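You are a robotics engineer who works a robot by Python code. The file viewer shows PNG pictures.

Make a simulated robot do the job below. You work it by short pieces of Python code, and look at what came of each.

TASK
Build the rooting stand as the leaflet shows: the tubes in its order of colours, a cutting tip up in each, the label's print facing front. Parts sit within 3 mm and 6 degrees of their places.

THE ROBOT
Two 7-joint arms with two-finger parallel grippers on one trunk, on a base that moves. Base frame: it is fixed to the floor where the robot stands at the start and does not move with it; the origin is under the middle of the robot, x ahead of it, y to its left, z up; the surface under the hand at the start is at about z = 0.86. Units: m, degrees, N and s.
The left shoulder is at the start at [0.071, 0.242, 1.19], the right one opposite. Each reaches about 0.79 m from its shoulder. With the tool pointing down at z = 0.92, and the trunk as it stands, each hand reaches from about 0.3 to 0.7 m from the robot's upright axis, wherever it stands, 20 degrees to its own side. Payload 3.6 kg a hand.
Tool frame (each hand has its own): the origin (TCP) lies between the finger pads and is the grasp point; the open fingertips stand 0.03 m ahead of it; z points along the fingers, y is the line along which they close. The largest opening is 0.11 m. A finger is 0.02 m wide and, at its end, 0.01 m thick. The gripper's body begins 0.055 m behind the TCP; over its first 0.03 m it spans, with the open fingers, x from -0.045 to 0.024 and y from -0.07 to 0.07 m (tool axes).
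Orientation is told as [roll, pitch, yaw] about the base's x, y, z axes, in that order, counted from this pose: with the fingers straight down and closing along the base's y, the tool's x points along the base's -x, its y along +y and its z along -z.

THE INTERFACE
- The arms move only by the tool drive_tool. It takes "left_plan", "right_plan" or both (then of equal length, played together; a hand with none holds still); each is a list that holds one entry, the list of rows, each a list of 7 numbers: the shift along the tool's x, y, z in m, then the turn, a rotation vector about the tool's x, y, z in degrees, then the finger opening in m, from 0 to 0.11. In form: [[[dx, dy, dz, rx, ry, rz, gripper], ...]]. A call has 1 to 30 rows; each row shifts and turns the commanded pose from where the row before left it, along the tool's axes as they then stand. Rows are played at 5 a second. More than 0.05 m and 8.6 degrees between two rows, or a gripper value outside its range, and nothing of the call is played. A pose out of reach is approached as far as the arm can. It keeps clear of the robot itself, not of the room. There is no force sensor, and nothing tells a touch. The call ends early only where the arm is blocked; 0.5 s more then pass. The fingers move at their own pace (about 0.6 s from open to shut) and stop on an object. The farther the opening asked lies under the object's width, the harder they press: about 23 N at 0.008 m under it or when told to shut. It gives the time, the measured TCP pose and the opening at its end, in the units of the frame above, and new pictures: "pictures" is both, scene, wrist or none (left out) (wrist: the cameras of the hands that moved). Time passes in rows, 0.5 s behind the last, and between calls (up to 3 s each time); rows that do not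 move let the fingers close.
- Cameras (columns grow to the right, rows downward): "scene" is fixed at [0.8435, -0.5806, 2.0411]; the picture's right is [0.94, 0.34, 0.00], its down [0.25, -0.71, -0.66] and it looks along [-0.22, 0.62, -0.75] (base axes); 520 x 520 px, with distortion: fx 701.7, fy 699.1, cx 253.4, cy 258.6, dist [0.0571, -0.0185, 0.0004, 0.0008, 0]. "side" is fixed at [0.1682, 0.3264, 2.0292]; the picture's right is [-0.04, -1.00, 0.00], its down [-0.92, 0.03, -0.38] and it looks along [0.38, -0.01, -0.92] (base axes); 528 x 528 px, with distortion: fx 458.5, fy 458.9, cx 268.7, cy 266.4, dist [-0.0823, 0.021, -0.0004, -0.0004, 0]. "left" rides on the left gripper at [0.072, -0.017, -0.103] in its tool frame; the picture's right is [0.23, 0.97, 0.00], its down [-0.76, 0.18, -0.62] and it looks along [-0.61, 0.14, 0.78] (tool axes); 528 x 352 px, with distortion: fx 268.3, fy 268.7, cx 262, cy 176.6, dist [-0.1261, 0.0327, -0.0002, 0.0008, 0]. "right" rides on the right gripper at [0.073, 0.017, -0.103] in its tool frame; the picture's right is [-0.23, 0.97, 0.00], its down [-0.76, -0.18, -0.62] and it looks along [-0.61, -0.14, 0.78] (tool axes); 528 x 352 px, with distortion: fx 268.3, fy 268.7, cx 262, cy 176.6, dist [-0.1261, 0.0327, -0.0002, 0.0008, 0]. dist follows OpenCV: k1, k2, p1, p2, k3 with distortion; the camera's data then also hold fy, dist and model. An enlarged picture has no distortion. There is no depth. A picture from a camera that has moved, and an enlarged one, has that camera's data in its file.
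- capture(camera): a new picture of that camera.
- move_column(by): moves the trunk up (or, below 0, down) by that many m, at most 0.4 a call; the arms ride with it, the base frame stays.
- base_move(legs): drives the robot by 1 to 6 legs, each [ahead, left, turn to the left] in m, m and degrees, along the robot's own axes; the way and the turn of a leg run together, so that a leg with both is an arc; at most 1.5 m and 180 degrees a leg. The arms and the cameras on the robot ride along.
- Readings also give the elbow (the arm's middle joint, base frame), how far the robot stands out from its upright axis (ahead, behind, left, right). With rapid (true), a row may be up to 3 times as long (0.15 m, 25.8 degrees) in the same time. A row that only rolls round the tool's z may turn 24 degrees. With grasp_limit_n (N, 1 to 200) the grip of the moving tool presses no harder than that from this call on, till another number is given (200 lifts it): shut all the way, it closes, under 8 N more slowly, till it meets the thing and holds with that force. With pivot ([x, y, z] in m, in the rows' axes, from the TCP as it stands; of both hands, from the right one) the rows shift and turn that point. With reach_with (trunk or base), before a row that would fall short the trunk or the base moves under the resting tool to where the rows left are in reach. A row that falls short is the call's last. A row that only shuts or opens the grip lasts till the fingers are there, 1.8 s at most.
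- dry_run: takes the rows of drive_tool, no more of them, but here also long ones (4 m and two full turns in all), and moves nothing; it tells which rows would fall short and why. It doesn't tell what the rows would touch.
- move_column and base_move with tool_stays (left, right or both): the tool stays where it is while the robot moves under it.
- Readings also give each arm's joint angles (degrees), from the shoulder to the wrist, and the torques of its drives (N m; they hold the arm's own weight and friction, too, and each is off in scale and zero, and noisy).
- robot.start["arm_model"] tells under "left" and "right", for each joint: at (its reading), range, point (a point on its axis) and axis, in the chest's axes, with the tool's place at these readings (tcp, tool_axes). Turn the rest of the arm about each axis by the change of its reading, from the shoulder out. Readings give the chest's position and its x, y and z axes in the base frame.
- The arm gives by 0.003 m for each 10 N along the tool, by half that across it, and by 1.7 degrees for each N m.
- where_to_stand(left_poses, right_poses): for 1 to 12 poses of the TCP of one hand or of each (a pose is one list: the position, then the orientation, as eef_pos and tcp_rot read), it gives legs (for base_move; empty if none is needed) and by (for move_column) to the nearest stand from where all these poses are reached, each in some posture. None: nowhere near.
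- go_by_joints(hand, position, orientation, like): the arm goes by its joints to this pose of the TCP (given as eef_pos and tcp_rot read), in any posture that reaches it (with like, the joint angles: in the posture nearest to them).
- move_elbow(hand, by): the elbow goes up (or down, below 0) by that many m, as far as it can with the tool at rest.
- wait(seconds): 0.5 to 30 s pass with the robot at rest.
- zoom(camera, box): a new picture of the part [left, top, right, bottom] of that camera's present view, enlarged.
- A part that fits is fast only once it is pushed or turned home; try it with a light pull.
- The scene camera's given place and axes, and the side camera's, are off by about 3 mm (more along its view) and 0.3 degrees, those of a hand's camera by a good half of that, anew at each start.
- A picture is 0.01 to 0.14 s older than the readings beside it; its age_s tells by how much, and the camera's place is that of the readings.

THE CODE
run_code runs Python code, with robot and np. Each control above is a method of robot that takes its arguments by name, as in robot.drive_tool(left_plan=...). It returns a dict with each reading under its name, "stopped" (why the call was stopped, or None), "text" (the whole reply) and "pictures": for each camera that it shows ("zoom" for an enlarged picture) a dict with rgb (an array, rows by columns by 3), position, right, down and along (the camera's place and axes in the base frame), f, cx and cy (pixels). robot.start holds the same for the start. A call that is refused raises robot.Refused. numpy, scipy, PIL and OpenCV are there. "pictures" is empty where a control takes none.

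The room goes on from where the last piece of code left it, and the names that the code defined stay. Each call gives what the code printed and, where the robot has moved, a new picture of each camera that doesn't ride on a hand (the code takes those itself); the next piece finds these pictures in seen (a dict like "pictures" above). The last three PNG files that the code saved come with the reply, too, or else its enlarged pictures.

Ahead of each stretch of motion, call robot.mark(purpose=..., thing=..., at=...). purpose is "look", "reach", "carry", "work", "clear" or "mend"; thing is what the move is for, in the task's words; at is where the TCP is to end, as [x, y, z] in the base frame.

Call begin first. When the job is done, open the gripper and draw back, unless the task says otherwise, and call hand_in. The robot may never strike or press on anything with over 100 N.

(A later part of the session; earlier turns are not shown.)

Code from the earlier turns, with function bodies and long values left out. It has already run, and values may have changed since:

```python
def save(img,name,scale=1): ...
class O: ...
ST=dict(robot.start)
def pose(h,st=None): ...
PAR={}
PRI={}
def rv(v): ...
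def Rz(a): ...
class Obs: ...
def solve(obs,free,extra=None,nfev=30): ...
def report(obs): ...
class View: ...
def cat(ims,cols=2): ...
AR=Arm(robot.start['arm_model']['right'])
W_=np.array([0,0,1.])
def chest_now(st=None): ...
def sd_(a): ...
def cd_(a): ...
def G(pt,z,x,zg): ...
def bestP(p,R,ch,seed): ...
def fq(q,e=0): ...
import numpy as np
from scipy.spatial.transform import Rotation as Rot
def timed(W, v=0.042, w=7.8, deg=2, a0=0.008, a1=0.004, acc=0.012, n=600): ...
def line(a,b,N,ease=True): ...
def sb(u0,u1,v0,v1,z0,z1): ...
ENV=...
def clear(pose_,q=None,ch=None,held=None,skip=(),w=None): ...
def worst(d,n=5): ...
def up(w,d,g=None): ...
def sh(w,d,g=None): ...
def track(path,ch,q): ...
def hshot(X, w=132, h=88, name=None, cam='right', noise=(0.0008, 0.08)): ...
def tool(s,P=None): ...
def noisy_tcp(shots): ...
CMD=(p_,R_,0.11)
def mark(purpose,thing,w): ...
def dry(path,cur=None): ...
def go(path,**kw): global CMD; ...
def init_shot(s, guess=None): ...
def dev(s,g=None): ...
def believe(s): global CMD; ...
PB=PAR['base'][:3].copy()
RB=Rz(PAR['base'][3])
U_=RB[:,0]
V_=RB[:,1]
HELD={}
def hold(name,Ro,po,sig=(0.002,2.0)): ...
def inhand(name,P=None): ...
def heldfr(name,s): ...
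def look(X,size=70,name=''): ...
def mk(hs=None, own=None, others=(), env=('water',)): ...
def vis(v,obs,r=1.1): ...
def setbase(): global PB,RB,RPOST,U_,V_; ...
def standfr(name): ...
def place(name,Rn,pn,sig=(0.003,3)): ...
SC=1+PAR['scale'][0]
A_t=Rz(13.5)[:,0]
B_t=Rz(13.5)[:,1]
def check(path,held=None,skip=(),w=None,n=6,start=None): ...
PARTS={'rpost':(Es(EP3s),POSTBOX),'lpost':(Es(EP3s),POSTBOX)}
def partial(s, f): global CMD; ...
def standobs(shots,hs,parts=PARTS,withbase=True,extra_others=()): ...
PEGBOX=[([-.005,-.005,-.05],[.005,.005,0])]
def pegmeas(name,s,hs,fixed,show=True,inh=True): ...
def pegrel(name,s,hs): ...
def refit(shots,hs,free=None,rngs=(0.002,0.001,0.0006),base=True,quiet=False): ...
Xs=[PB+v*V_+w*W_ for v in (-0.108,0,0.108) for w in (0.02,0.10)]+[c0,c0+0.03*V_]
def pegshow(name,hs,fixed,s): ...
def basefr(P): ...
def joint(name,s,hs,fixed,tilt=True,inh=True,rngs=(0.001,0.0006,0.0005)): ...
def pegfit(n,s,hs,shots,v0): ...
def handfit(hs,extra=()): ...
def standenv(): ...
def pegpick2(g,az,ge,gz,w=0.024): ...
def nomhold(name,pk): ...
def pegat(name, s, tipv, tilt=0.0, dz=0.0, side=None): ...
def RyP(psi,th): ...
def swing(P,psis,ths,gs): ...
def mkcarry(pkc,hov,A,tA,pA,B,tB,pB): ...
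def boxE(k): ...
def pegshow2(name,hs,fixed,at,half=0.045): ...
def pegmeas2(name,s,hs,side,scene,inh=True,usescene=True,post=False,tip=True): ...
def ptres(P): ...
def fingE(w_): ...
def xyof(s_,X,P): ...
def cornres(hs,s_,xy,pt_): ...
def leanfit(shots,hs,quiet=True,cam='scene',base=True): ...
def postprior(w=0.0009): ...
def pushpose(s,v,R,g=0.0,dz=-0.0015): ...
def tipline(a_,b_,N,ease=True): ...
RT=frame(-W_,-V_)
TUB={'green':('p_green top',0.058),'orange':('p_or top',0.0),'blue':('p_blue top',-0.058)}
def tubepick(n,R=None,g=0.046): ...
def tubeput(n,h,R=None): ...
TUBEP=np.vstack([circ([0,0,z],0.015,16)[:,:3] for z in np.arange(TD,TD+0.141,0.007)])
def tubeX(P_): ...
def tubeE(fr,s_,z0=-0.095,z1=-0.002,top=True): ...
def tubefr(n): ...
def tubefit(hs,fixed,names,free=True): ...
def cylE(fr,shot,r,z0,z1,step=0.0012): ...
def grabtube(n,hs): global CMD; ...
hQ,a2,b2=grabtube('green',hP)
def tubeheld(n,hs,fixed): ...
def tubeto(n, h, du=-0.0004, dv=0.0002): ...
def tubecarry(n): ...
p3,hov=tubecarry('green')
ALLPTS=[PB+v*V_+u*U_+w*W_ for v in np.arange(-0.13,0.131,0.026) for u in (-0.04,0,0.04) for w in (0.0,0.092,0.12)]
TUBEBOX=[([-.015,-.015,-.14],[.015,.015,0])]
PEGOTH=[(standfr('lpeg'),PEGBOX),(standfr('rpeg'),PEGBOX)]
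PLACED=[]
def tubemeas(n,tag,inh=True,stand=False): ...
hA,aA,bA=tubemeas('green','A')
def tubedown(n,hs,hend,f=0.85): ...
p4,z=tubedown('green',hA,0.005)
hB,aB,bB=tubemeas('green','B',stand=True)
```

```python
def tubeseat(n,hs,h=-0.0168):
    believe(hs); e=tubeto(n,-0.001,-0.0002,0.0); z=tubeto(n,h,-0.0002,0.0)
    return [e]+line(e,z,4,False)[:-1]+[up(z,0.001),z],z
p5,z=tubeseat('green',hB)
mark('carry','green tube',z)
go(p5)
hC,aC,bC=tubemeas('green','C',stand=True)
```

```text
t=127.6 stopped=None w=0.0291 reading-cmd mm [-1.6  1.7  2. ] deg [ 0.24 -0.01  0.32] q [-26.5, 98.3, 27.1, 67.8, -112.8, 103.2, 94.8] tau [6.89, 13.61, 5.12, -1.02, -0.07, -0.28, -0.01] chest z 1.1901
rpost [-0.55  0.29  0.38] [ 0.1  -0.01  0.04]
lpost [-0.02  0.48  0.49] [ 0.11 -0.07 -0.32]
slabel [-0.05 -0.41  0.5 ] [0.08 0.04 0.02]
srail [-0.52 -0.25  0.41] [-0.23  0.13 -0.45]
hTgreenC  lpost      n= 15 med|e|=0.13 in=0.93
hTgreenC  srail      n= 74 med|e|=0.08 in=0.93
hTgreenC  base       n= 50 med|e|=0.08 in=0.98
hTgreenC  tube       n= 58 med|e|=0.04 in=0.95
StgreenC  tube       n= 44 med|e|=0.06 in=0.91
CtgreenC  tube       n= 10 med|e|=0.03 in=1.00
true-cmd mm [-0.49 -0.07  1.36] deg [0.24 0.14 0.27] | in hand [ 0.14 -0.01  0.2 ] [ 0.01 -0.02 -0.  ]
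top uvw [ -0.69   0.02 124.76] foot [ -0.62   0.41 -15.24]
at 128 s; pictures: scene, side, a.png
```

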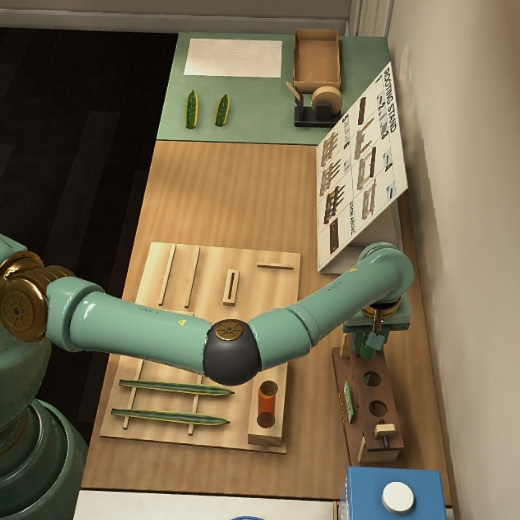

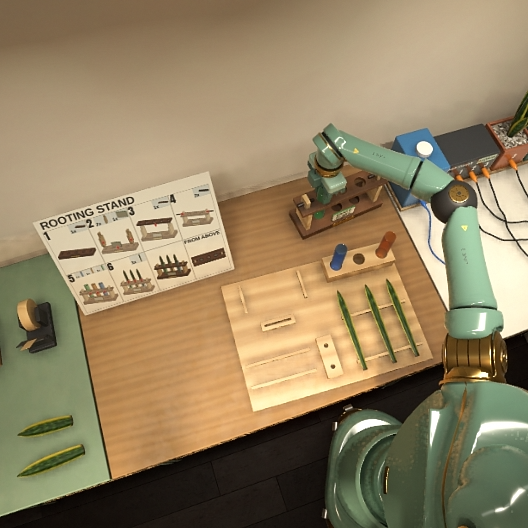

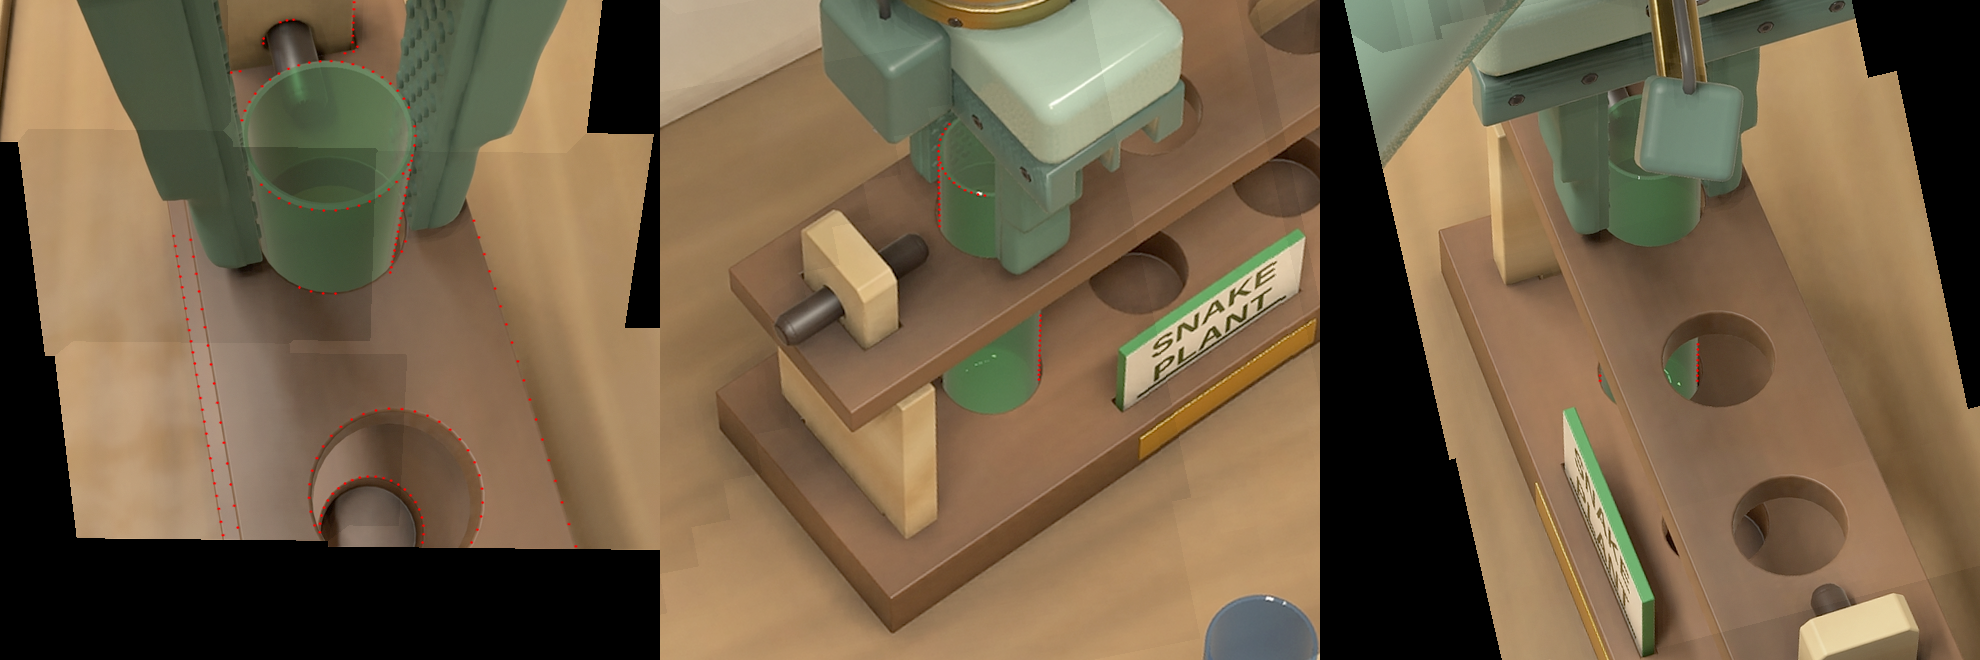

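```python
def tubefree(n):
    place('s'+n,np.eye(3),[0,TUB[n][1]*SC,0.1245],sig=(0.002,1.0)); PLACED.append(n)
    ENV['s'+n]=sb(-0.0155,0.0155,TUB[n][1]-0.0155,TUB[n][1]+0.0155,0,0.125)
    op=(CMD[0],CMD[1],0.046); mark('clear',n+' tube',op); go([op]); return op
def tubereach(n):
    pk=tubepick(n); pre=up(pk,0.045); op=CMD
    p1=timed([op,up(op,0.035),up(op,0.075),up(pk,0.075),pre]); check(p1)
    mark('reach',n+' tube',pre); go(p1); print(ST['right_elbow'])
    names=[k for k in TUB if k in ENV]
    h=hshot(np.vstack([tubeX(PAR[TUB[k][0]]) for k in names]),name='hP'+n); init_shot(h)
    for r_ in (0.004,0.002,0.001,0.0005):
        ob=[Obs(h,tubefr(m),tubeE(tubefr(m),h),name=m,sig=0.00015,mask=mk(h)) for m in names]
        for o in ob: o.search(r_,thr=1.2)
        solve(ob,[h.key],noisy_tcp([h]))
    report(ob); print(dev(h)); return h,ob
def standall(tag,hs,pegs=True):
    a_,b_=look(Xs+[PB+v*V_+0.13*W_ for v in (-0.06,0.06)],name=tag)
    ex=PEGOTH+[(standfr('s'+m),TUBEBOX) for m in PLACED]; oth=[(standfr(m),PARTS[m][1]) for m in PARTS]
    b0=PAR['base'].copy(); PRI['base']=(b0.copy(),np.array([.003,.003,.00005,2]))
    ob=standobs([a_,b_],hs,extra_others=ex)
    for r_ in (0.002,0.001,0.0006):
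        obT=[Obs(s_,standfr('s'+m),tubeE(standfr('s'+m),s_,-0.12),name=m,sig=0.00015,mask=mk(hs,None,oth)) for m in PLACED for s_ in (a_,b_)]
        for o in ob+obT: o.search(r_,thr=1.3)
        solve(ob+obT,['base']+list(PARTS)+['s'+m for m in PLACED])
    setbase(); d=PAR['base']-b0; print('plate shift uvw mm',(d[:3]@RB*1e3).round(2),'yaw',d[3].round(3)); report(obT)
    for m in list(PARTS)+['s'+m for m in PLACED]: print(m,(PAR[m][:3]*1e3).round(2),np.degrees(PAR[m][3:]).round(2))
    return a_,b_,ob+obT
tubefree('green')
hP,obh=tubereach('orange')
a2,b2,ob=standall('to',hP)
save(cat([vis(View(hP,PAR['p_or top']-0.04*W_,0.08,660).gam(),obh,0.8).img]+[vis(View(s_,PB+0.05*W_,0.15,660).gam(),ob,0.6).img for s_ in (a2,b2)],3),'a.png')
```

```text
t=128.2 stopped=None w=0.0458 reading-cmd mm [-0.6  0.7  0.7] deg [ 0.24 -0.01  0.32] q [-26.7, 98.4, 27.1, 67.7, -112.5, 102.9, 94.8] tau [7.21, 14.6, 6.15, -1.49, -0.14, -0.24, -0.01] chest z 1.19
rows 12 | clear: finger/sgreen 7@0, finger/srail 9@0, finger/orange 19@11, finger/lpeg 23@0, finger/lpostt 34@0, finger/lpost 39@0
   joints: min margin 20 (J2, row 10), max err 0.0000, end [  74  127  -68  119 -108  102  108] m=19
t=131.1 stopped=None w=0.0458 reading-cmd mm [-0.7  0.1 -0.8] deg [-0.17  0.14  0.32] q [-60.0, 58.5, 91.3, 119.3, -150.9, 148.7, 82.2] tau [0.57, 5.13, 6.31, 0.06, -0.08, -0.19, -0.05] chest z 1.1901
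[0.5723, -0.2519, 1.1386]
hPorange  orange     n=110 med|e|=0.02 in=0.94
hPorange  blue       n= 30 med|e|=0.08 in=0.97
true-cmd mm [ 0.03 -1.17  0.83] deg [-0.16  0.11  0.22]
plate shift uvw mm [-0.04 -0.06 -0.01] yaw -0.062
Sto       green      n= 85 med|e|=0.04 in=1.00
Cto       green      n= 79 med|e|=0.05 in=0.97
rpost [-0.38  0.29  0.53] [ 0.11 -0.05  0.03]
lpost [-0.11  0.55  0.55] [ 0.09 -0.1  -0.34]
slabel [-0.   -0.36  0.06] [-0.05  0.05  0.07]
srail [-0.54 -0.02  0.33] [ 0.    0.26 -0.33]
sgreen [-0.84  0.11  0.22] [ 0.21 -0.07 -0.  ]
at 131 s; pictures: scene, side, a.png
```

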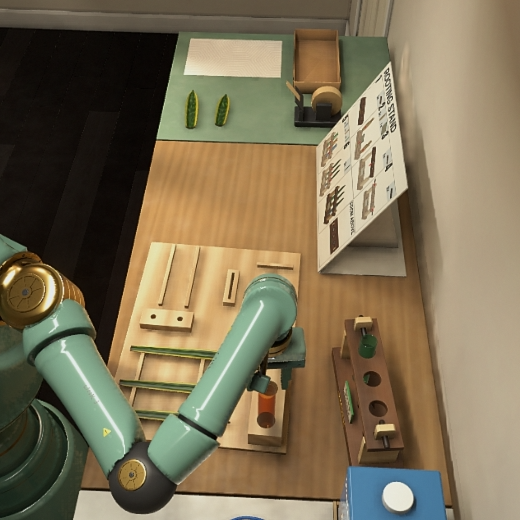

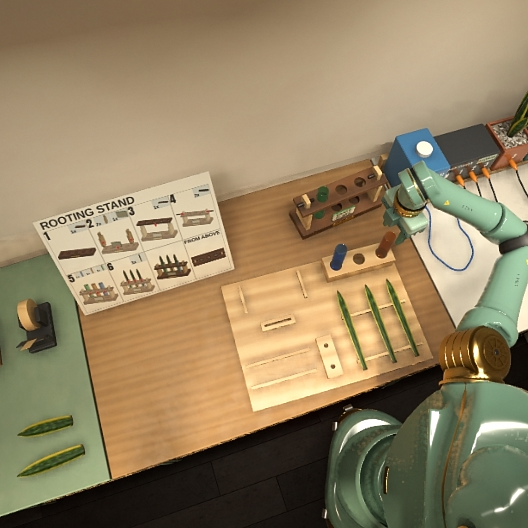

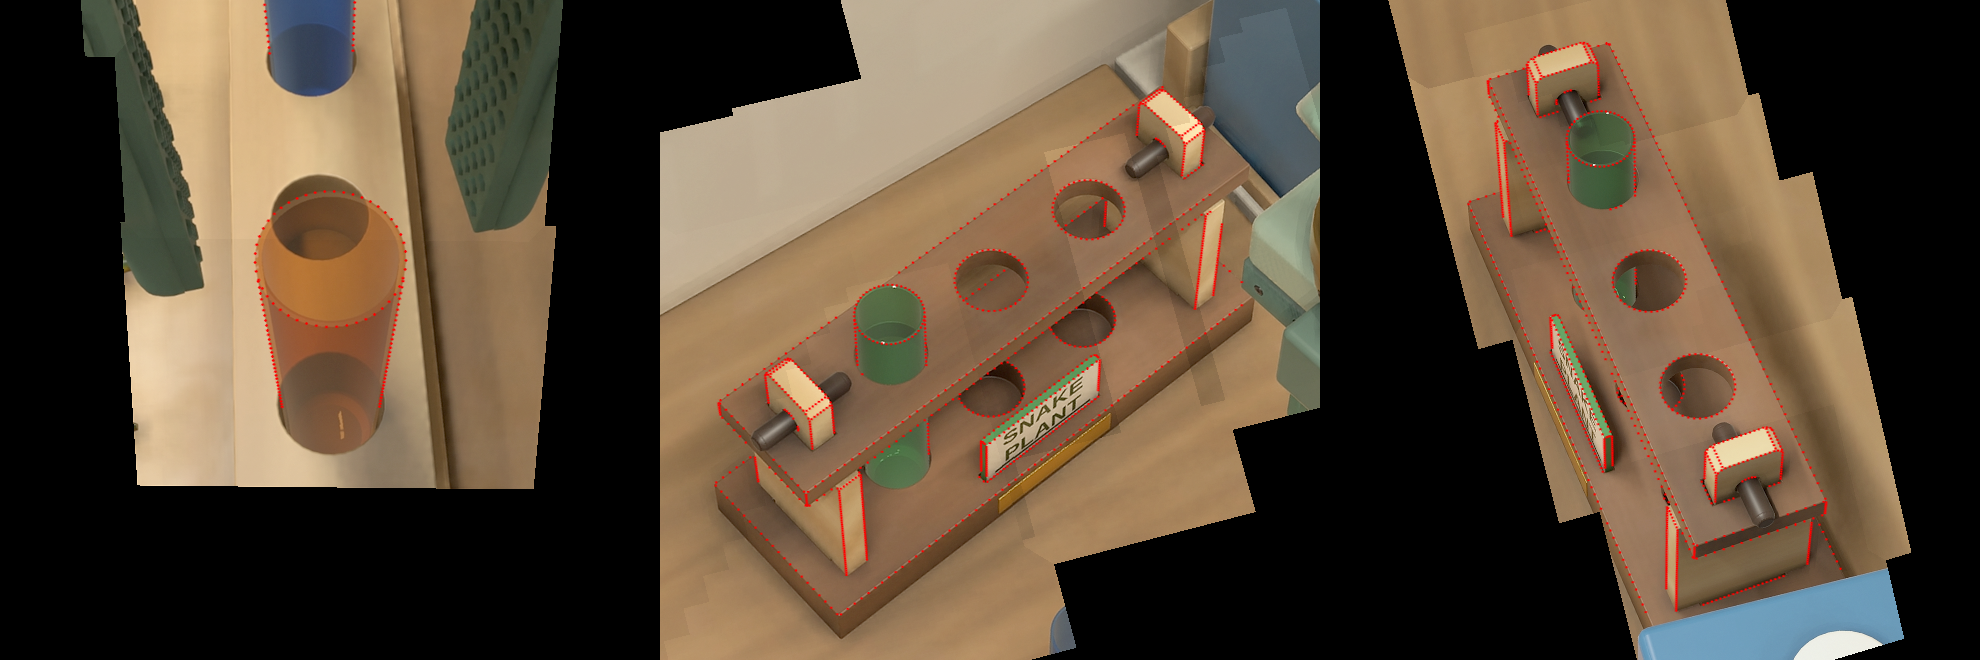

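```python
hQ,a2,b2=grabtube('orange',hP)
tubeheld('orange',hQ,(a2,b2))
p3,hov=tubecarry('orange'); print(dry(p3))
```

```text
rows 7 | clear: arm/blue 169@6, arm/water 186@4, arm/table 203@4, arm/tubeblock 215@4, arm/leaf3 232@4, arm/lstickA 233@4
   joints: min margin 5 (J1, row 0), max err 0.0000, end [ -57   56   81  120 -148  137   90] m=8
t=133.2 stopped=None w=0.0288 reading-cmd mm [ 1.2  2.3 -0.7] deg [ 0.22 -0.01  0.22] q [-53.2, 55.3, 79.9, 120.3, -151.7, 140.9, 86.6] tau [-0.13, 7.39, 6.1, 0.22, -0.21, -0.16, 0.0] chest z 1.19
hQorange  orange     n= 86 med|e|=0.02 in=0.94
Sqorange  orange     n= 44 med|e|=0.07 in=0.95
hQorange  blue       n=  2 med|e|=0.17 in=1.00
true-cmd mm [0.91 1.67 0.26] deg [ 0.29 -0.03  0.19] tube moved [1.22 1.01 0.27] [-0.43  0.33]
in hand [ 0.75 -0.02  3.99] [-0.53 -0.61]
rows 15 | clear: held/srail 18@14, held/sgreen 25@12, held/leaf3 46@0, held/leaf2 66@0, arm/wall 75@14, arm/blue 174@0
   joints: min margin 0 (J1, row 5), max err 0.0501, end [  -9   97   37   61 -148  140   65] m=16
right hand would fall short: row 7, 8 (row 7: joint 1, 6 at its end (1 is at the shoulder); short by 0.03 m and 0.0 degrees; another posture of the arm reaches the last pose; with reach_with the robot looks for a place from which the rows are in reach)
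at 133 s; pictures: scene, side, a.png
```

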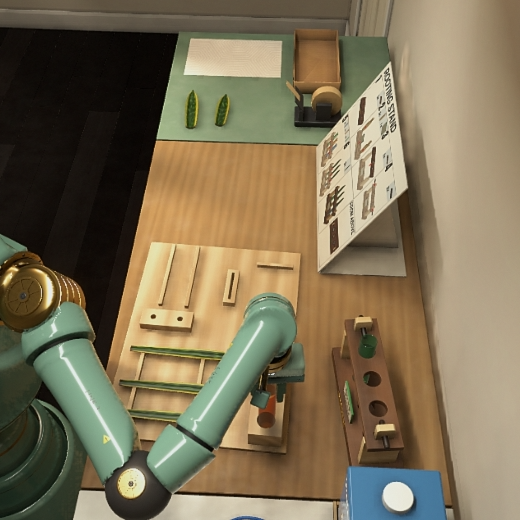

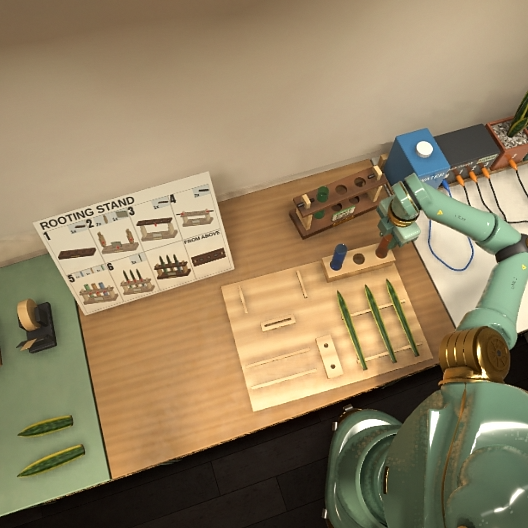

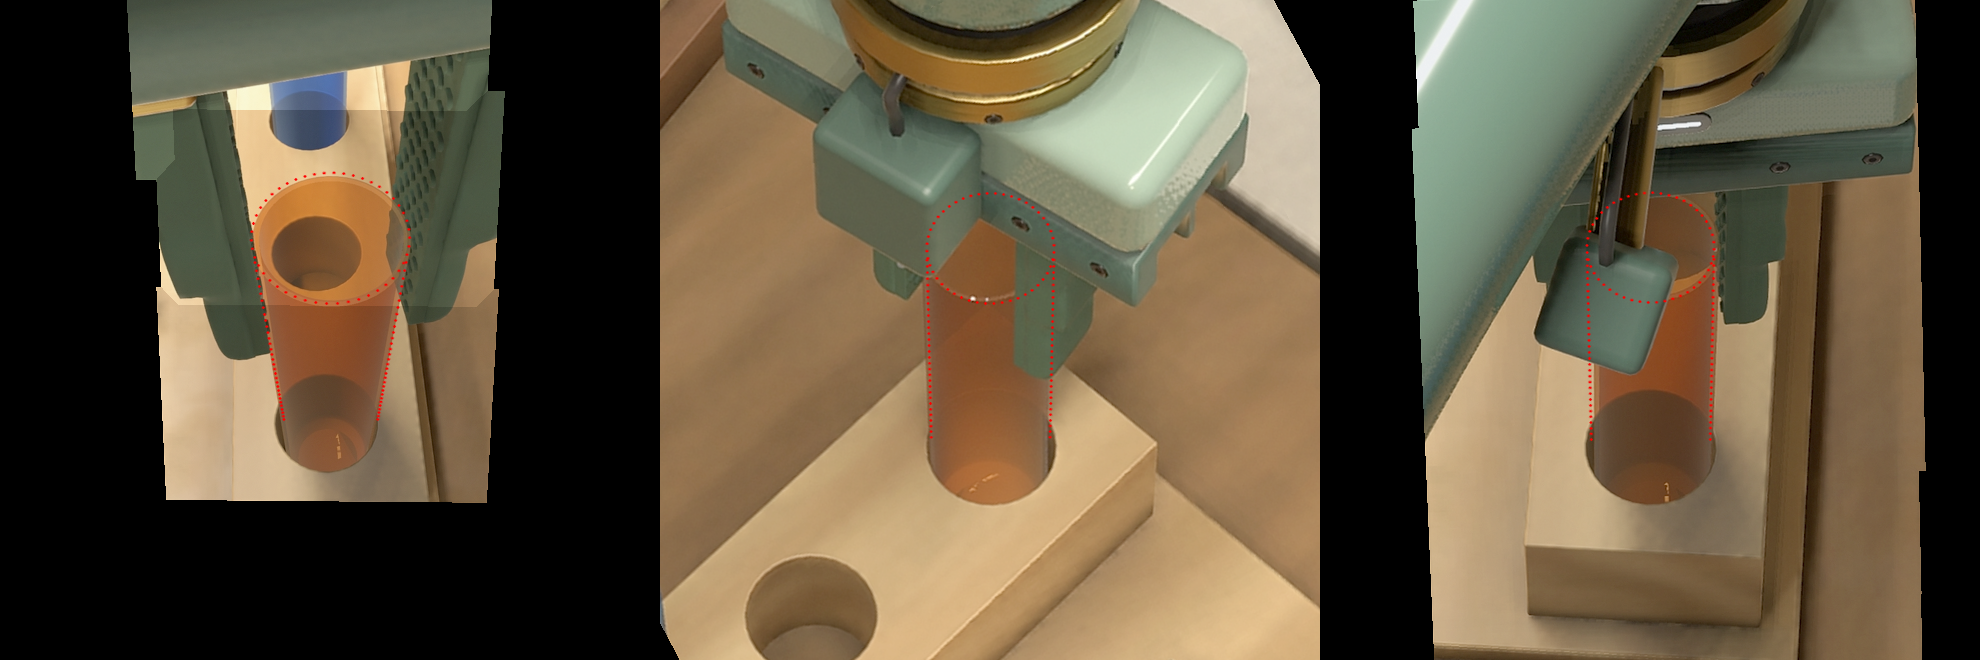

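```python
def tubecarry2(n,a1,f,z1,tilt):
    pkc=CMD; hov=tubeto(n,0.110); d=hov[0]-pkc[0]; d[2]=0; ax=np.cross(d/np.linalg.norm(d),W_)
    l0=[up(pkc,x) for x in (0.005,0.015,0.030)]
    T=lambda w,t:(w[0],rv(ax*np.radians(t))@w[1],0.0)
    p3=l0+timed([l0[-1],up(pkc,a1),T(sh(pkc,f*d+z1*W_),tilt),T(sh(hov,0.028*W_-0.2*d),tilt*0.5),up(hov,0.015),hov],a0=0.02)
    check(p3,held=TUBEP,w=0.03,skip=('tubeblock','tray','table'),n=4); print('   ',worst({k:min(clear(x,held=TUBEP,w=0.03).get(k,1) for x in p3[4:]) for k in [('held','tubeblock')]}),dry(p3)[:170]); return p3,hov
for a1,f,z1,tilt in ((0.06,0.3,0.10,0),(0.06,0.4,0.11,0),(0.06,0.35,0.11,6),(0.055,0.45,0.11,5)):
    print(a1,f,z1,tilt); p3,hov=tubecarry2('orange',a1,f,z1,tilt)
```

```text
0.06 0.3 0.1 0
rows 14 | clear: held/srail 18@13, held/sgreen 25@13, held/leaf3 46@0, held/leaf2 66@0
   joints: min margin 0 (J1, row 5), max err 0.0189, end [  -9   97   37   61 -148  140   65] m=16
    held/tubeblock 26.2 right hand would fall short: row 8, 9, 10 (row 8: joint 1, 5, 6 at its end (1 is at the shoulder); short by 0.014 m and 0.0 degrees; another posture of the arm reaches th
0.06 0.4 0.11 0
rows 14 | clear: held/srail 18@13, held/sgreen 25@13, held/leaf3 46@0, held/leaf2 66@0
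   joints: min margin 0 (J1, row 5), max err 0.0189, end [  -9   97   37   61 -148  140   65] m=16
    held/tubeblock 25.5 right hand would fall short: row 8, 9, 10 (row 8: joint 1, 5, 6 at its end (1 is at the shoulder); short by 0.014 m and 0.0 degrees; another posture of the arm reaches th
0.06 0.35 0.11 6
rows 14 | clear: held/srail 18@13, held/sgreen 25@13, held/leaf3 46@0, held/leaf2 66@0
   joints: min margin 0 (J1, row 7), max err 0.0156, end [ -10   97   37   61 -148  140   65] m=16
    held/tubeblock 26.0 right hand would fall short: row 9, 10, 11 (row 9: joint 1, 5 at its end (1 is at the shoulder); short by 0.012 m and 1.0 degrees; another posture of the arm reaches the 
0.055 0.45 0.11 5
rows 14 | clear: held/srail 18@13, held/sgreen 25@13, held/leaf3 46@0, held/leaf2 66@0
   joints: min margin 0 (J1, row 7), max err 0.0162, end [ -10   97   37   61 -148  140   65] m=16
    held/tubeblock 23.2 right hand would fall short: row 9, 10 (row 9: joint 1, 5 at its end (1 is at the shoulder); short by 0.011 m and 0.0 degrees; another posture of the arm reaches the last
at 133 s; pictures: scene, side
```

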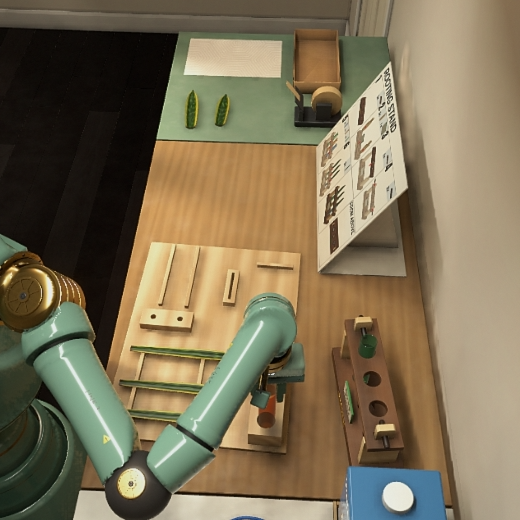

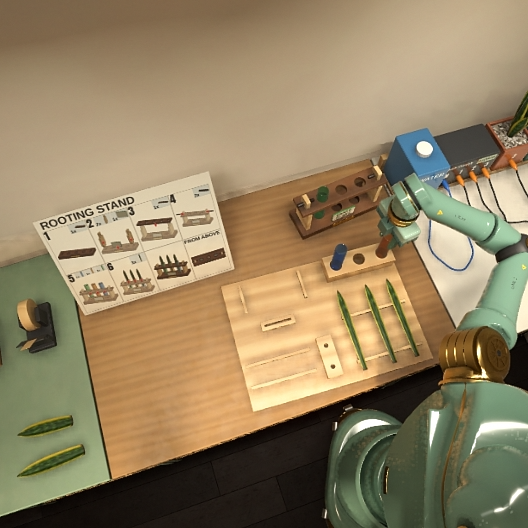

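```python
def rpy(R):
    R0=np.array([[-1,0,0],[0,1,0],[0,0,-1.]]); return Rot.from_matrix(R@R0.T).as_euler('xyz',degrees=True)
print(rpy(pose('right')[1]),ST['right_tcp_rot'])
LT=[PAR['p_leaf%dtip'%i] for i in (1,2,3)]; LG=0.050; LGZ=0.027
def leafpick(i,b,g=0.036): return G(LT[i]-LG*A_t,-cd_(b)*W_-sd_(b)*A_t,A_t,LGZ)+(g,)
def leafput(v,h,b): return G(PB+v*V_+(h+0.22-LG)*W_,cd_(b)*U_-sd_(b)*W_,W_,LGZ)+(0.0,)
ch0=chest_now()
seedsA=([105,110,-90,110,-125,115,10],[20,100,-10,100,-110,110,10],[-30,80,50,110,-130,120,0])
for dz in (0,0.08,0.14):
  ch=(ch0[0]+dz*W_,ch0[1])
  for b_ in (15,30):
    out=[]
    for nm,w in [('pk%d'%i,leafpick(i,b_)) for i in range(3)]+[('hov%d'%i,leafput(v,0.14,b_)) for i,v in enumerate((0.058,0,-0.058))]+[('put%d'%i,leafput(v,-0.013,b_)) for i,v in enumerate((0.058,0,-0.058))]:
        r=[bestP(w[0],w[1],ch,sd) for sd in seedsA]; q,e=max(r,key=lambda x:AR.margin(x[0]).min()-(1000 if x[1]>1e-3 else 0)); out.append(nm+' '+fq(q,e))
    print('dz',dz,'beta',b_); print('   '+'\n   '.join(' | '.join(out[k:k+3]) for k in (0,3,6)))
```

```text
[ -0.1  -0.2 113.1] [-0.1, -0.2, 113.1]
dz 0 beta 15
   pk0 [ -29   71   28  123 -128  109   53] m=20 | pk1 [ -45   55   48  129 -139  121   36] m=14 | pk2 [ 48 122 -85 130 -92  58  48] m=13
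   hov0 [  29  136  -41  124 -164   61   99] m=0 FAIL 0.010 | hov1 [  60  130  -58  124 -164   61   76] m=0 FAIL 0.009 | hov2 [  90  130  -75  123 -164   61   55] m=0
   put0 [ -32  147  -36  120 -164   55  161] m=0 FAIL 0.118 | put1 [ 159  147 -117  119 -164   58    5] m=0 FAIL 0.050 | put2 [ 151  147 -112  118 -164   56    9] m=0 FAIL 0.029
dz 0 beta 30
   pk0 [ -24   74   21  111 -112  109   43] m=33 | pk1 [ 38 108 -69 116 -78  73  37] m=27 | pk2 [ 45 116 -82 117 -76  70  27] m=26
   hov0 [  48  122  -38  117 -146   74   59] m=18 | hov1 [  65  125  -51  117 -143   70   51] m=21 | hov2 [  77  129  -61  115 -139   66   40] m=17
   put0 [  22  122  -46  120 -164   59   99] m=0 FAIL 0.012 | put1 [  67  119  -78  120 -164   59   75] m=0 FAIL 0.011 | put2 [  98  127  -97  118 -164   58   56] m=0 FAIL 0.002
dz 0.08 beta 15
   pk0 [ -22   73    6  116 -126   90   59] m=27 | pk1 [ -43   55   32  122 -139  104   41] m=22 | pk2 [ 37 109 -87 123 -95  43  57] m=21
   hov0 [  15  135  -39  123 -164   61  108] m=0 FAIL 0.038 | hov1 [  86  124  -80  123 -164   60   61] m=0 FAIL 0.036 | hov2 [ 122  134  -97  121 -164   60   35] m=0 FAIL 0.021
   put0 [ 161  147 -131  111 -164   46   11] m=0 FAIL 0.073 | put1 [ 153  147 -126  111 -164   44   15] m=0 FAIL 0.055 | put2 [ 146  147 -121  110 -164   40   20] m=0 FAIL 0.039
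dz 0.08 beta 30
   pk0 [ -10   75   -6  103 -108   92   43] m=41 | pk1 [ 28  98 -68 108 -78  62  38] m=35 | pk2 [ 35 104 -84 109 -72  57  28] m=34
   hov0 [  43  120  -48  121 -158   68   77] m=6 | hov1 [  62  124  -65  121 -156   62   69] m=8 | hov2 [  76  129  -75  119 -151   56   58] m=13
   put0 [   2  118  -37  113 -164   56  108] m=0 FAIL 0.036 | put1 [ 100  117 -108  113 -164   56   62] m=0 FAIL 0.034 | put2 [ 128  133 -118  112 -164   56   36] m=0 FAIL 0.020
dz 0.14 beta 15
   pk0 [  -9   70  -13  108 -128   82   59] m=36 | pk1 [  24   93  -71  113 -104   46   68] m=30 | pk2 [ 30  99 -86 114 -97  35  62] m=29
   hov0 [ -24  147  -36  120 -164   56  151] m=0 FAIL 0.085 | hov1 [ 152  142 -116  120 -164   59   13] m=0 FAIL 0.049 | hov2 [ 153  147 -111  119 -164   58    7] m=0 FAIL 0.029
   put0 [ 170  147 -138   98 -164   41    7] m=0 FAIL 0.083 | put1 [ 153  147 -132  103 -164   33   20] m=0 FAIL 0.061 | put2 [ 147  147 -128  101 -164   29   25] m=0 FAIL 0.046
dz 0.14 beta 30
   pk0 [   1   69  -21   94 -111   88   40] m=50 | pk1 [ 20  89 -65  99 -80  59  37] m=44 | pk2 [ 28  95 -82 100 -69  52  27] m=43
   hov0 [  24  123  -46  121 -164   60   98] m=0 FAIL 0.008 | hov1 [  64  120  -75  120 -164   59   76] m=0 FAIL 0.007 | hov2 [  97  127  -94  119 -163   60   54] m=0
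   put0 [ -40  135  -23  107 -164   53  142] m=0 FAIL 0.048 | put1 [ 147  138 -131  107 -164   53   25] m=0 FAIL 0.044 | put2 [ 151  147 -125  106 -164   52   13] m=0 FAIL 0.026
at 133 s; pictures: none, as the robot has not moved
```

```python
ch=ch0; c,R,h=ENV['tubeblock']; print('block',[( (c-LT[i])@A_t,(c-LT[i])@B_t) for i in range(3)],h,c[2]+h[2])
for b_ in (33,36,40):
    out=[]
    for nm,w in [('pk%d'%i,leafpick(i,b_)) for i in range(3)]+[('put%d'%i,leafput(v,-0.013,b_)) for i,v in enumerate((0.058,0,-0.058))]:
        r=[bestP(w[0],w[1],ch,sd) for sd in seedsA]; q,e=max(r,key=lambda x:AR.margin(x[0]).min()-(1000 if x[1]>1e-3 else 0))
        print(b_,nm,fq(q,e),worst(clear(w,q,ch,skip=('leaf1','leaf2','leaf3','blue')),4))
for a1,f,z1,tilt in ((0.06,0.35,0.10,10),(0.06,0.4,0.10,14),(0.055,0.3,0.09,16)):
    print(a1,f,z1,tilt); p3,hov=tubecarry2('orange',a1,f,z1,tilt)
```

```text
block [(np.float64(0.061777197472988134), np.float64(-0.07862584761158875)), (np.float64(0.06585568020413686), np.float64(-0.0006830790684293119)), (np.float64(0.06586847053642231), np.float64(0.06133614008914587))] [0.0305 0.096  0.02  ] 0.9080125207655438
33 pk0 [ -23   75   19  108 -109  108   41] m=35 finger/tray 3.7, finger/table 9.7, finger/lstickB 12.7, cam/tubeblock 27.4
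33 pk1 [ 37 107 -68 114 -75  75  34] m=30 finger/tray 4.2, finger/lstickB 9.1, finger/table 10.2, cam/tubeblock 27.9
33 pk2 [ 43 114 -82 115 -73  73  24] m=29 finger/tray 4.4, finger/lstickB 9.1, finger/table 10.4, cam/tubeblock 28.1
33 put0 [  24  121  -47  120 -164   59   98] m=0 FAIL 0.002 finger/sgreen 22.0, finger/lpostt 42.9, finger/lpeg 46.5, finger/srail 54.8
33 put1 [  63  119  -75  120 -164   59   78] m=0 FAIL 0.001 finger/sgreen 39.3, finger/srail 54.8
33 put2 [  80  126  -88  117 -160   53   66] m=4 finger/rpostt 42.7, finger/rpeg 46.4, finger/srail 54.8
36 pk0 [ -22   77   16  105 -104  107   39] m=38 finger/tray 3.4, finger/table 9.4, finger/lstickB 13.0, cam/tubeblock 20.2
36 pk1 [ 35 106 -67 111 -73  78  30] m=32 finger/tray 3.9, finger/lstickB 9.6, finger/table 9.9, cam/tubeblock 20.6
36 pk2 [ 42 113 -81 112 -71  76  20] m=32 finger/tray 4.0, finger/lstickB 9.6, finger/table 10.0, cam/tubeblock 20.8
36 put0 [  40  115  -53  119 -160   65   82] m=4 finger/sgreen 22.1, finger/lpostt 43.0, finger/lpeg 46.7
36 put1 [  60  120  -72  119 -158   58   75] m=5 finger/sgreen 39.4
36 put2 [  74  126  -84  116 -153   51   66] m=10 finger/rpostt 42.8, finger/rpeg 46.6
40 pk0 [-20  81  10 102 -97 105  36] m=42 finger/tray 3.0, finger/table 9.0, cam/tubeblock 10.3, finger/lstickB 13.5
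40 pk1 [ 33 104 -66 107 -71  82  25] m=36 finger/tray 3.5, finger/table 9.5, finger/lstickB 10.2, cam/tubeblock 10.7
40 pk2 [ 39 111 -80 108 -69  80  16] m=35 finger/tray 3.6, finger/table 9.6, finger/lstickB 10.2, cam/tubeblock 10.8
40 put0 [  41  115  -52  117 -152   64   75] m=12 finger/sgreen 22.4, finger/lpostt 43.1
40 put1 [  57  120  -68  116 -149   57   70] m=14 finger/sgreen 39.5
40 put2 [  68  125  -79  114 -144   50   62] m=19 finger/rpostt 43.0
0.06 0.35 0.1 10
rows 14 | clear: held/srail 18@13, held/sgreen 25@13, held/leaf3 46@0, held/leaf2 66@0
   joints: min margin 0 (J5, row 8), max err 0.0135, end [ -12   96   40   61 -149  141   64] m=14
    held/tubeblock 24.9 right hand would fall short: row 10, 11 (row 10: joint 1, 5 at its end (1 is at the shoulder); short by 0.018 m and 1.0 degrees; another posture of the arm reaches the la
0.06 0.4 0.1 14
rows 14 | clear: held/srail 18@13, held/sgreen 25@13, held/leaf3 46@0, held/leaf2 66@0
   joints: min margin 0 (J1, row 9), max err 0.0114, end [ -12   96   40   61 -149  141   64] m=14
    held/tubeblock 24.0 right hand would fall short: row 10, 11 (row 10: joint 1, 5 at its end (1 is at the shoulder); short by 0.007 m and 1.0 degrees; another posture of the arm reaches the la
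0.055 0.3 0.09 16
rows 14 | clear: held/srail 18@13, held/sgreen 25@13, held/leaf3 46@0, held/leaf2 66@0
   joints: min margin 0 (J1, row 9), max err 0.0102, end [ -12   96   40   61 -149  141   64] m=14
    held/tubeblock 23.2 right hand would fall short: row 11 (row 11: joint 1, 5 at its end (1 is at the shoulder); short by 0.021 m and 3.0 degrees; another posture of the arm reaches the last p
at 133 s; pictures: scene, side
```

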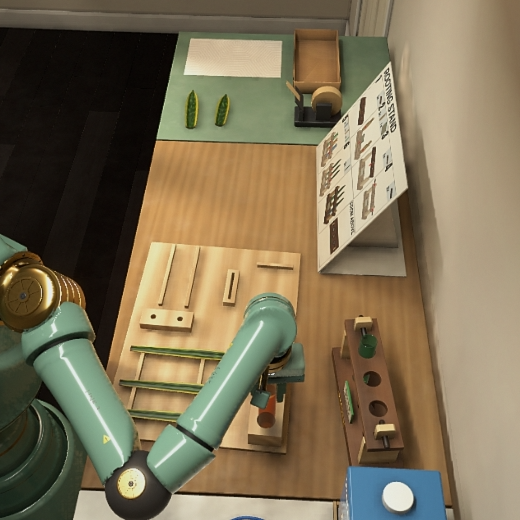

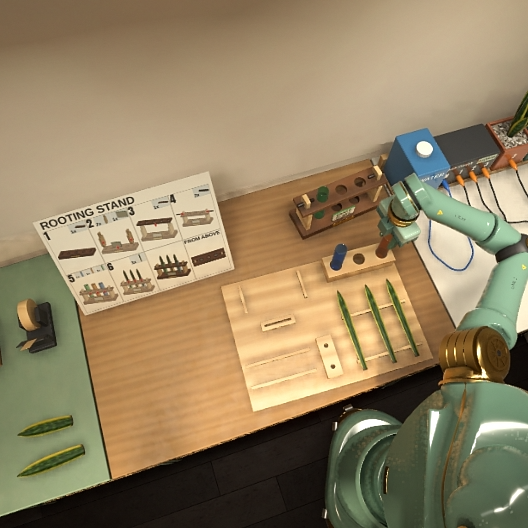

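```python
pkc=CMD; hov=tubeto('orange',0.110); res=[]
def foot(u,v,w): return (PB+u*U_+v*V_+(w+0.144)*W_,hov[1],0.0)
print((pkc[0]-PB)@RB)
l0=[up(pkc,x) for x in (0.005,0.015,0.030)]
q0=np.radians(ST['right_joint angles']); ch=chest_now()
for v1 in (-0.02,0.0,0.025):
  for u1,w1 in ((-0.11,0.045),(-0.08,0.05),(-0.13,0.05)):
    for u2,w2 in ((-0.065,0.085),(-0.06,0.115)):
        W=[l0[-1],up(pkc,0.062),foot(u1,v1,w1),foot(u2,v1*0.6,w2),foot(-0.035,0,0.128),up(hov,0.012),hov]
        p3=l0+timed(W,a0=0.02); Q=track(p3,ch,q0)
        m=min(AR.margin(x[0]).min() for x in Q); e=max(x[1] for x in Q)
        cl=min(min(v for k,v in clear(x,held=TUBEP,w=0.03,skip=('tray','table')).items()) for x in p3[4:])
        t=dry(p3); res.append((p3,m,e,cl,t)); print(len(res)-1,v1,u1,w1,u2,w2,'rows',len(p3),'m %.0f e %.3f clear %.0f'%(m,e,cl*1e3),t[:90])
```

```text
[-0.1883 -0.0326  0.1286]
0 -0.02 -0.11 0.045 -0.065 0.085 rows 14 m 0 e 0.014 clear 11 right hand would fall short: row 10, 11 (row 10: joint 1, 5 at its end (1 is at the should
1 -0.02 -0.11 0.045 -0.06 0.115 rows 14 m 0 e 0.015 clear 18 right hand would fall short: row 9, 10 (row 9: joint 1, 5 at its end (1 is at the shoulder
2 -0.02 -0.08 0.05 -0.065 0.085 rows 14 m 0 e 0.014 clear 11 right hand would fall short: row 10, 11 (row 10: joint 1, 5 at its end (1 is at the should
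3 -0.02 -0.08 0.05 -0.06 0.115 rows 14 m 0 e 0.015 clear 18 right hand would fall short: row 10 (row 10: joint 1, 5 at its end (1 is at the shoulder);
4 -0.02 -0.13 0.05 -0.065 0.085 rows 14 m 0 e 0.014 clear 11 right hand would fall short: row 10, 11 (row 10: joint 1, 5 at its end (1 is at the should
5 -0.02 -0.13 0.05 -0.06 0.115 rows 14 m 0 e 0.015 clear 18 right hand would fall short: row 9, 10 (row 9: joint 1, 5 at its end (1 is at the shoulder
6 0.0 -0.11 0.045 -0.065 0.085 rows 14 m 0 e 0.014 clear 11 right hand would fall short: row 10, 11 (row 10: joint 1, 5 at its end (1 is at the should
7 0.0 -0.11 0.045 -0.06 0.115 rows 14 m 0 e 0.015 clear 18 right hand would fall short: row 10 (row 10: joint 1, 5 at its end (1 is at the shoulder);
8 0.0 -0.08 0.05 -0.065 0.085 rows 14 m 0 e 0.014 clear 11 right hand would fall short: row 10, 11 (row 10: joint 1, 5 at its end (1 is at the should
9 0.0 -0.08 0.05 -0.06 0.115 rows 14 m 0 e 0.015 clear 18 right hand would fall short: row 10, 11 (row 10: joint 1, 5 at its end (1 is at the should
10 0.0 -0.13 0.05 -0.065 0.085 rows 14 m 0 e 0.014 clear 12 right hand would fall short: row 10, 11 (row 10: joint 1, 5 at its end (1 is at the should
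11 0.0 -0.13 0.05 -0.06 0.115 rows 14 m 0 e 0.015 clear 18 right hand would fall short: row 10 (row 10: joint 1, 5 at its end (1 is at the shoulder);
12 0.025 -0.11 0.045 -0.065 0.085 rows 14 m 0 e 0.014 clear 12 right hand would fall short: row 10, 11 (row 10: joint 1, 5 at its end (1 is at the should
13 0.025 -0.11 0.045 -0.06 0.115 rows 14 m 0 e 0.015 clear 18 right hand would fall short: row 10, 11 (row 10: joint 1, 5 at its end (1 is at the should
14 0.025 -0.08 0.05 -0.065 0.085 rows 14 m 0 e 0.014 clear 12 right hand would fall short: row 10, 11 (row 10: joint 1, 5 at its end (1 is at the should
15 0.025 -0.08 0.05 -0.06 0.115 rows 14 m 0 e 0.015 clear 18 right hand would fall short: row 10, 11 (row 10: joint 1, 5 at its end (1 is at the should
16 0.025 -0.13 0.05 -0.065 0.085 rows 14 m 0 e 0.014 clear 13 right hand would fall short: row 10, 11 (row 10: joint 1, 5 at its end (1 is at the should
17 0.025 -0.13 0.05 -0.06 0.115 rows 14 m 0 e 0.015 clear 18 right hand would fall short: row 10, 11 (row 10: joint 1, 5 at its end (1 is at the should
at 133 s; pictures: scene, side
```

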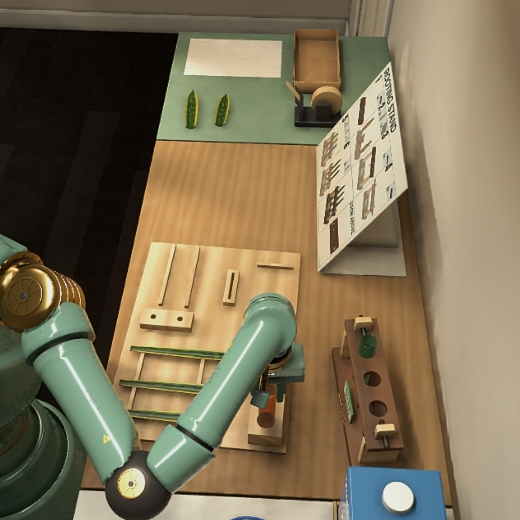

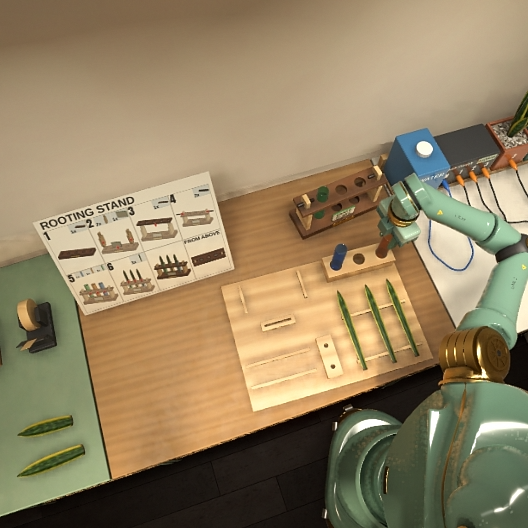

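```python
def footT(u,v,w,az_,t):
    R=rv(np.cross(Rz(22.9+az_)[:,0],W_)*np.radians(t))@hov[1]; return (PB+u*U_+v*V_+w*W_-0.144*R[:,2],R,0.0)
res=[]
for az_ in (45,90,135,180):
  for t in (8,14,20):
        W=[l0[-1],up(pkc,0.062),footT(-0.12,-0.015,0.07,az_,t*0.8),footT(-0.06,-0.005,0.118,az_,t),footT(-0.02,0,0.124,az_,t*0.6),footT(0,0,0.12,az_,t*0.15),hov]
        p3=l0+timed(W,a0=0.02); Q=track(p3,ch,q0)
        m=min(AR.margin(x[0]).min() for x in Q); e=max(x[1] for x in Q)
        cl=min(min(v for k,v in clear(x,held=TUBEP,w=0.03,skip=('tray','table')).items()) for x in p3[4:])
        tx=dry(p3); res.append((p3,m,e,cl,tx)); print(len(res)-1,az_,t,'rows',len(p3),'m %.0f e %.3f clear %.0f'%(m,e,cl*1e3),fq(Q[-1][0]),tx[:130])
```

```text
0 45 8 rows 14 m 0 e 0.003 clear 18 [ -11   96   40   61 -149  141   64] m=14 right hand would fall short: row 11, 12 (row 11: joint 1, 5 at its end (1 is at the shoulder); short by 0.005 m and 1.0 degrees; a
1 45 14 rows 14 m 0 e 0.000 clear 18 [ -10   97   38   61 -148  141   64] m=15 right hand would fall short: row 12 (row 12: joint 1, 5 at its end (1 is at the shoulder); short by 0.007 m and 2.0 degrees; anoth
2 45 20 rows 15 m 0 e 0.000 clear 18 [ -19   96   49   61 -153  143   62] m=11 every row is in reach
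3 90 8 rows 14 m 0 e 0.006 clear 18 [ -14   96   43   61 -150  142   63] m=13 right hand would fall short: row 11, 12 (row 11: joint 1, 5 at its end (1 is at the shoulder); short by 0.015 m and 2.0 degrees; a
4 90 14 rows 14 m 0 e 0.003 clear 18 [ -18   96   47   61 -152  143   62] m=11 right hand would fall short: row 11, 12 (row 11: joint 1, 5 at its end (1 is at the shoulder); short by 0.005 m and 1.0 degrees; a
5 90 20 rows 15 m 0 e 0.000 clear 18 [ -12   96   40   61 -149  141   64] m=14 right hand would fall short: row 12 (row 12: joint 1, 5 at its end (1 is at the shoulder); short by 0.007 m and 2.0 degrees; anoth
6 135 8 rows 14 m 0 e 0.019 clear 18 [ -11   97   39   61 -149  141   64] m=15 right hand would fall short: row 9, 10, 11 (row 9: joint 1, 5, 6 at its end (1 is at the shoulder); short by 0.005 m and 0.0 degre
7 135 14 rows 14 m 0 e 0.027 clear 18 [  -6   97   32   61 -145  139   66] m=18 right hand would fall short: row 9, 10 (row 9: joint 1, 5, 6 at its end (1 is at the shoulder); short by 0.019 m and 0.0 degrees; 
8 135 20 rows 15 m 0 e 0.013 clear 18 [   3  101   17   61 -134  132   71] m=29 right hand would fall short: row 9, 10 (row 9: joint 1, 6 at its end (1 is at the shoulder); short by 0.027 m and 1.0 degrees; ano
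9 180 8 rows 14 m 0 e 0.044 clear 18 [  -9   97   36   61 -147  140   65] m=16 right hand would fall short: row 8, 9, 10 (row 8: joint 1, 5, 6 at its end (1 is at the shoulder); short by 0.006 m and 0.0 degree
10 180 14 rows 14 m 0 e 0.028 clear 18 [   3  100   18   61 -135  132   70] m=28 right hand would fall short: row 8, 9, 10 (row 8: joint 1, 6 at its end (1 is at the shoulder); short by 0.037 m and 2.0 degrees; 
11 180 20 rows 15 m 0 e 0.020 clear 18 [   4  101   15   61 -132  131   71] m=31 right hand would fall short: row 7, 8, 9, 10 (row 7: joint 1, 6 at its end (1 is at the shoulder); short by 0.005 m and 1.0 degree
at 133 s; pictures: scene, side
```

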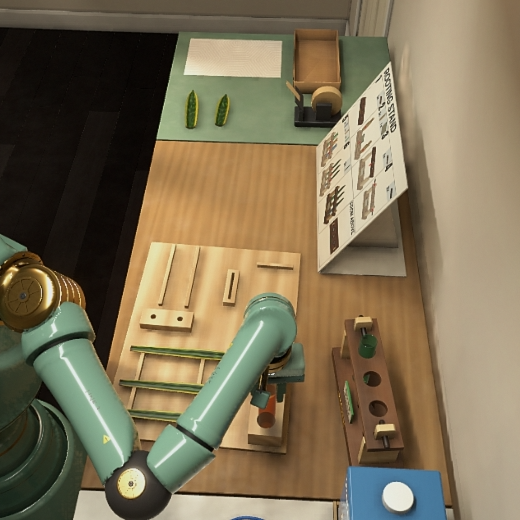

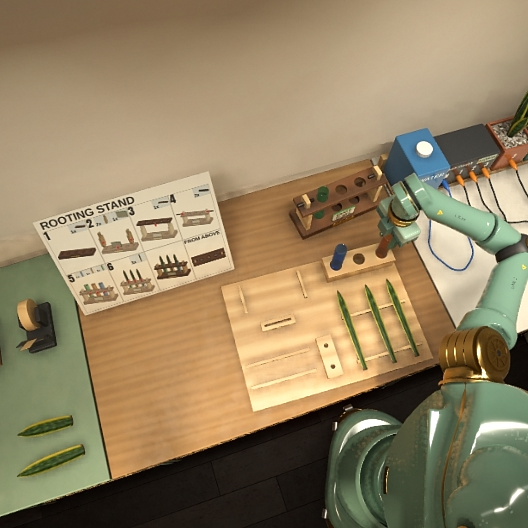

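```python
hov=tubeto('orange',0.104); res=[]
for az_ in (35,55,75):
  for t in (14,18,22):
        W=[l0[-1],up(pkc,0.060),footT(-0.125,-0.018,0.062,az_,t*0.7),footT(-0.062,-0.004,0.106,az_,t),footT(-0.018,0,0.110,az_,t*0.8),footT(0,0,0.109,az_,t*0.3),hov]
        p3=l0+timed(W,a0=0.02); Q=track(p3,ch,q0)
        M=np.array([AR.margin(x[0]) for x in Q]); e=max(x[1] for x in Q)
        cl=min(min(v for k,v in clear(x,held=TUBEP,w=0.03,skip=('tray','table')).items()) for x in p3[4:])
        tx=dry(p3); res.append((p3,M,e,cl,tx)); print(len(res)-1,az_,t,'rows',len(p3),M.min(0).round(),'e %.3f clear %.0f'%(e,cl*1e3),tx[:110])
```

```text
0 35 14 rows 14 [ 4. 53. 49. 24.  3. 16. 83.] e 0.000 clear 12 every row is in reach
1 35 18 rows 14 [ 4. 53. 50. 24.  3. 17. 83.] e 0.000 clear 12 every row is in reach
2 35 22 rows 15 [ 4. 52. 51. 24.  3. 17. 83.] e 0.000 clear 12 every row is in reach
3 55 14 rows 14 [ 4. 52. 49. 24.  3. 16. 83.] e 0.000 clear 12 every row is in reach
4 55 18 rows 14 [ 4. 52. 50. 24.  4. 17. 83.] e 0.000 clear 12 every row is in reach
5 55 22 rows 15 [ 4. 52. 50. 24.  4. 17. 83.] e 0.000 clear 12 every row is in reach
6 75 14 rows 14 [ 4. 52. 49. 24.  4. 16. 83.] e 0.000 clear 12 every row is in reach
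7 75 18 rows 14 [ 4. 52. 50. 24.  5. 17. 83.] e 0.000 clear 12 every row is in reach
8 75 22 rows 15 [ 4. 52. 50. 24.  5. 17. 83.] e 0.000 clear 12 every row is in reach
at 133 s; pictures: scene, side
```

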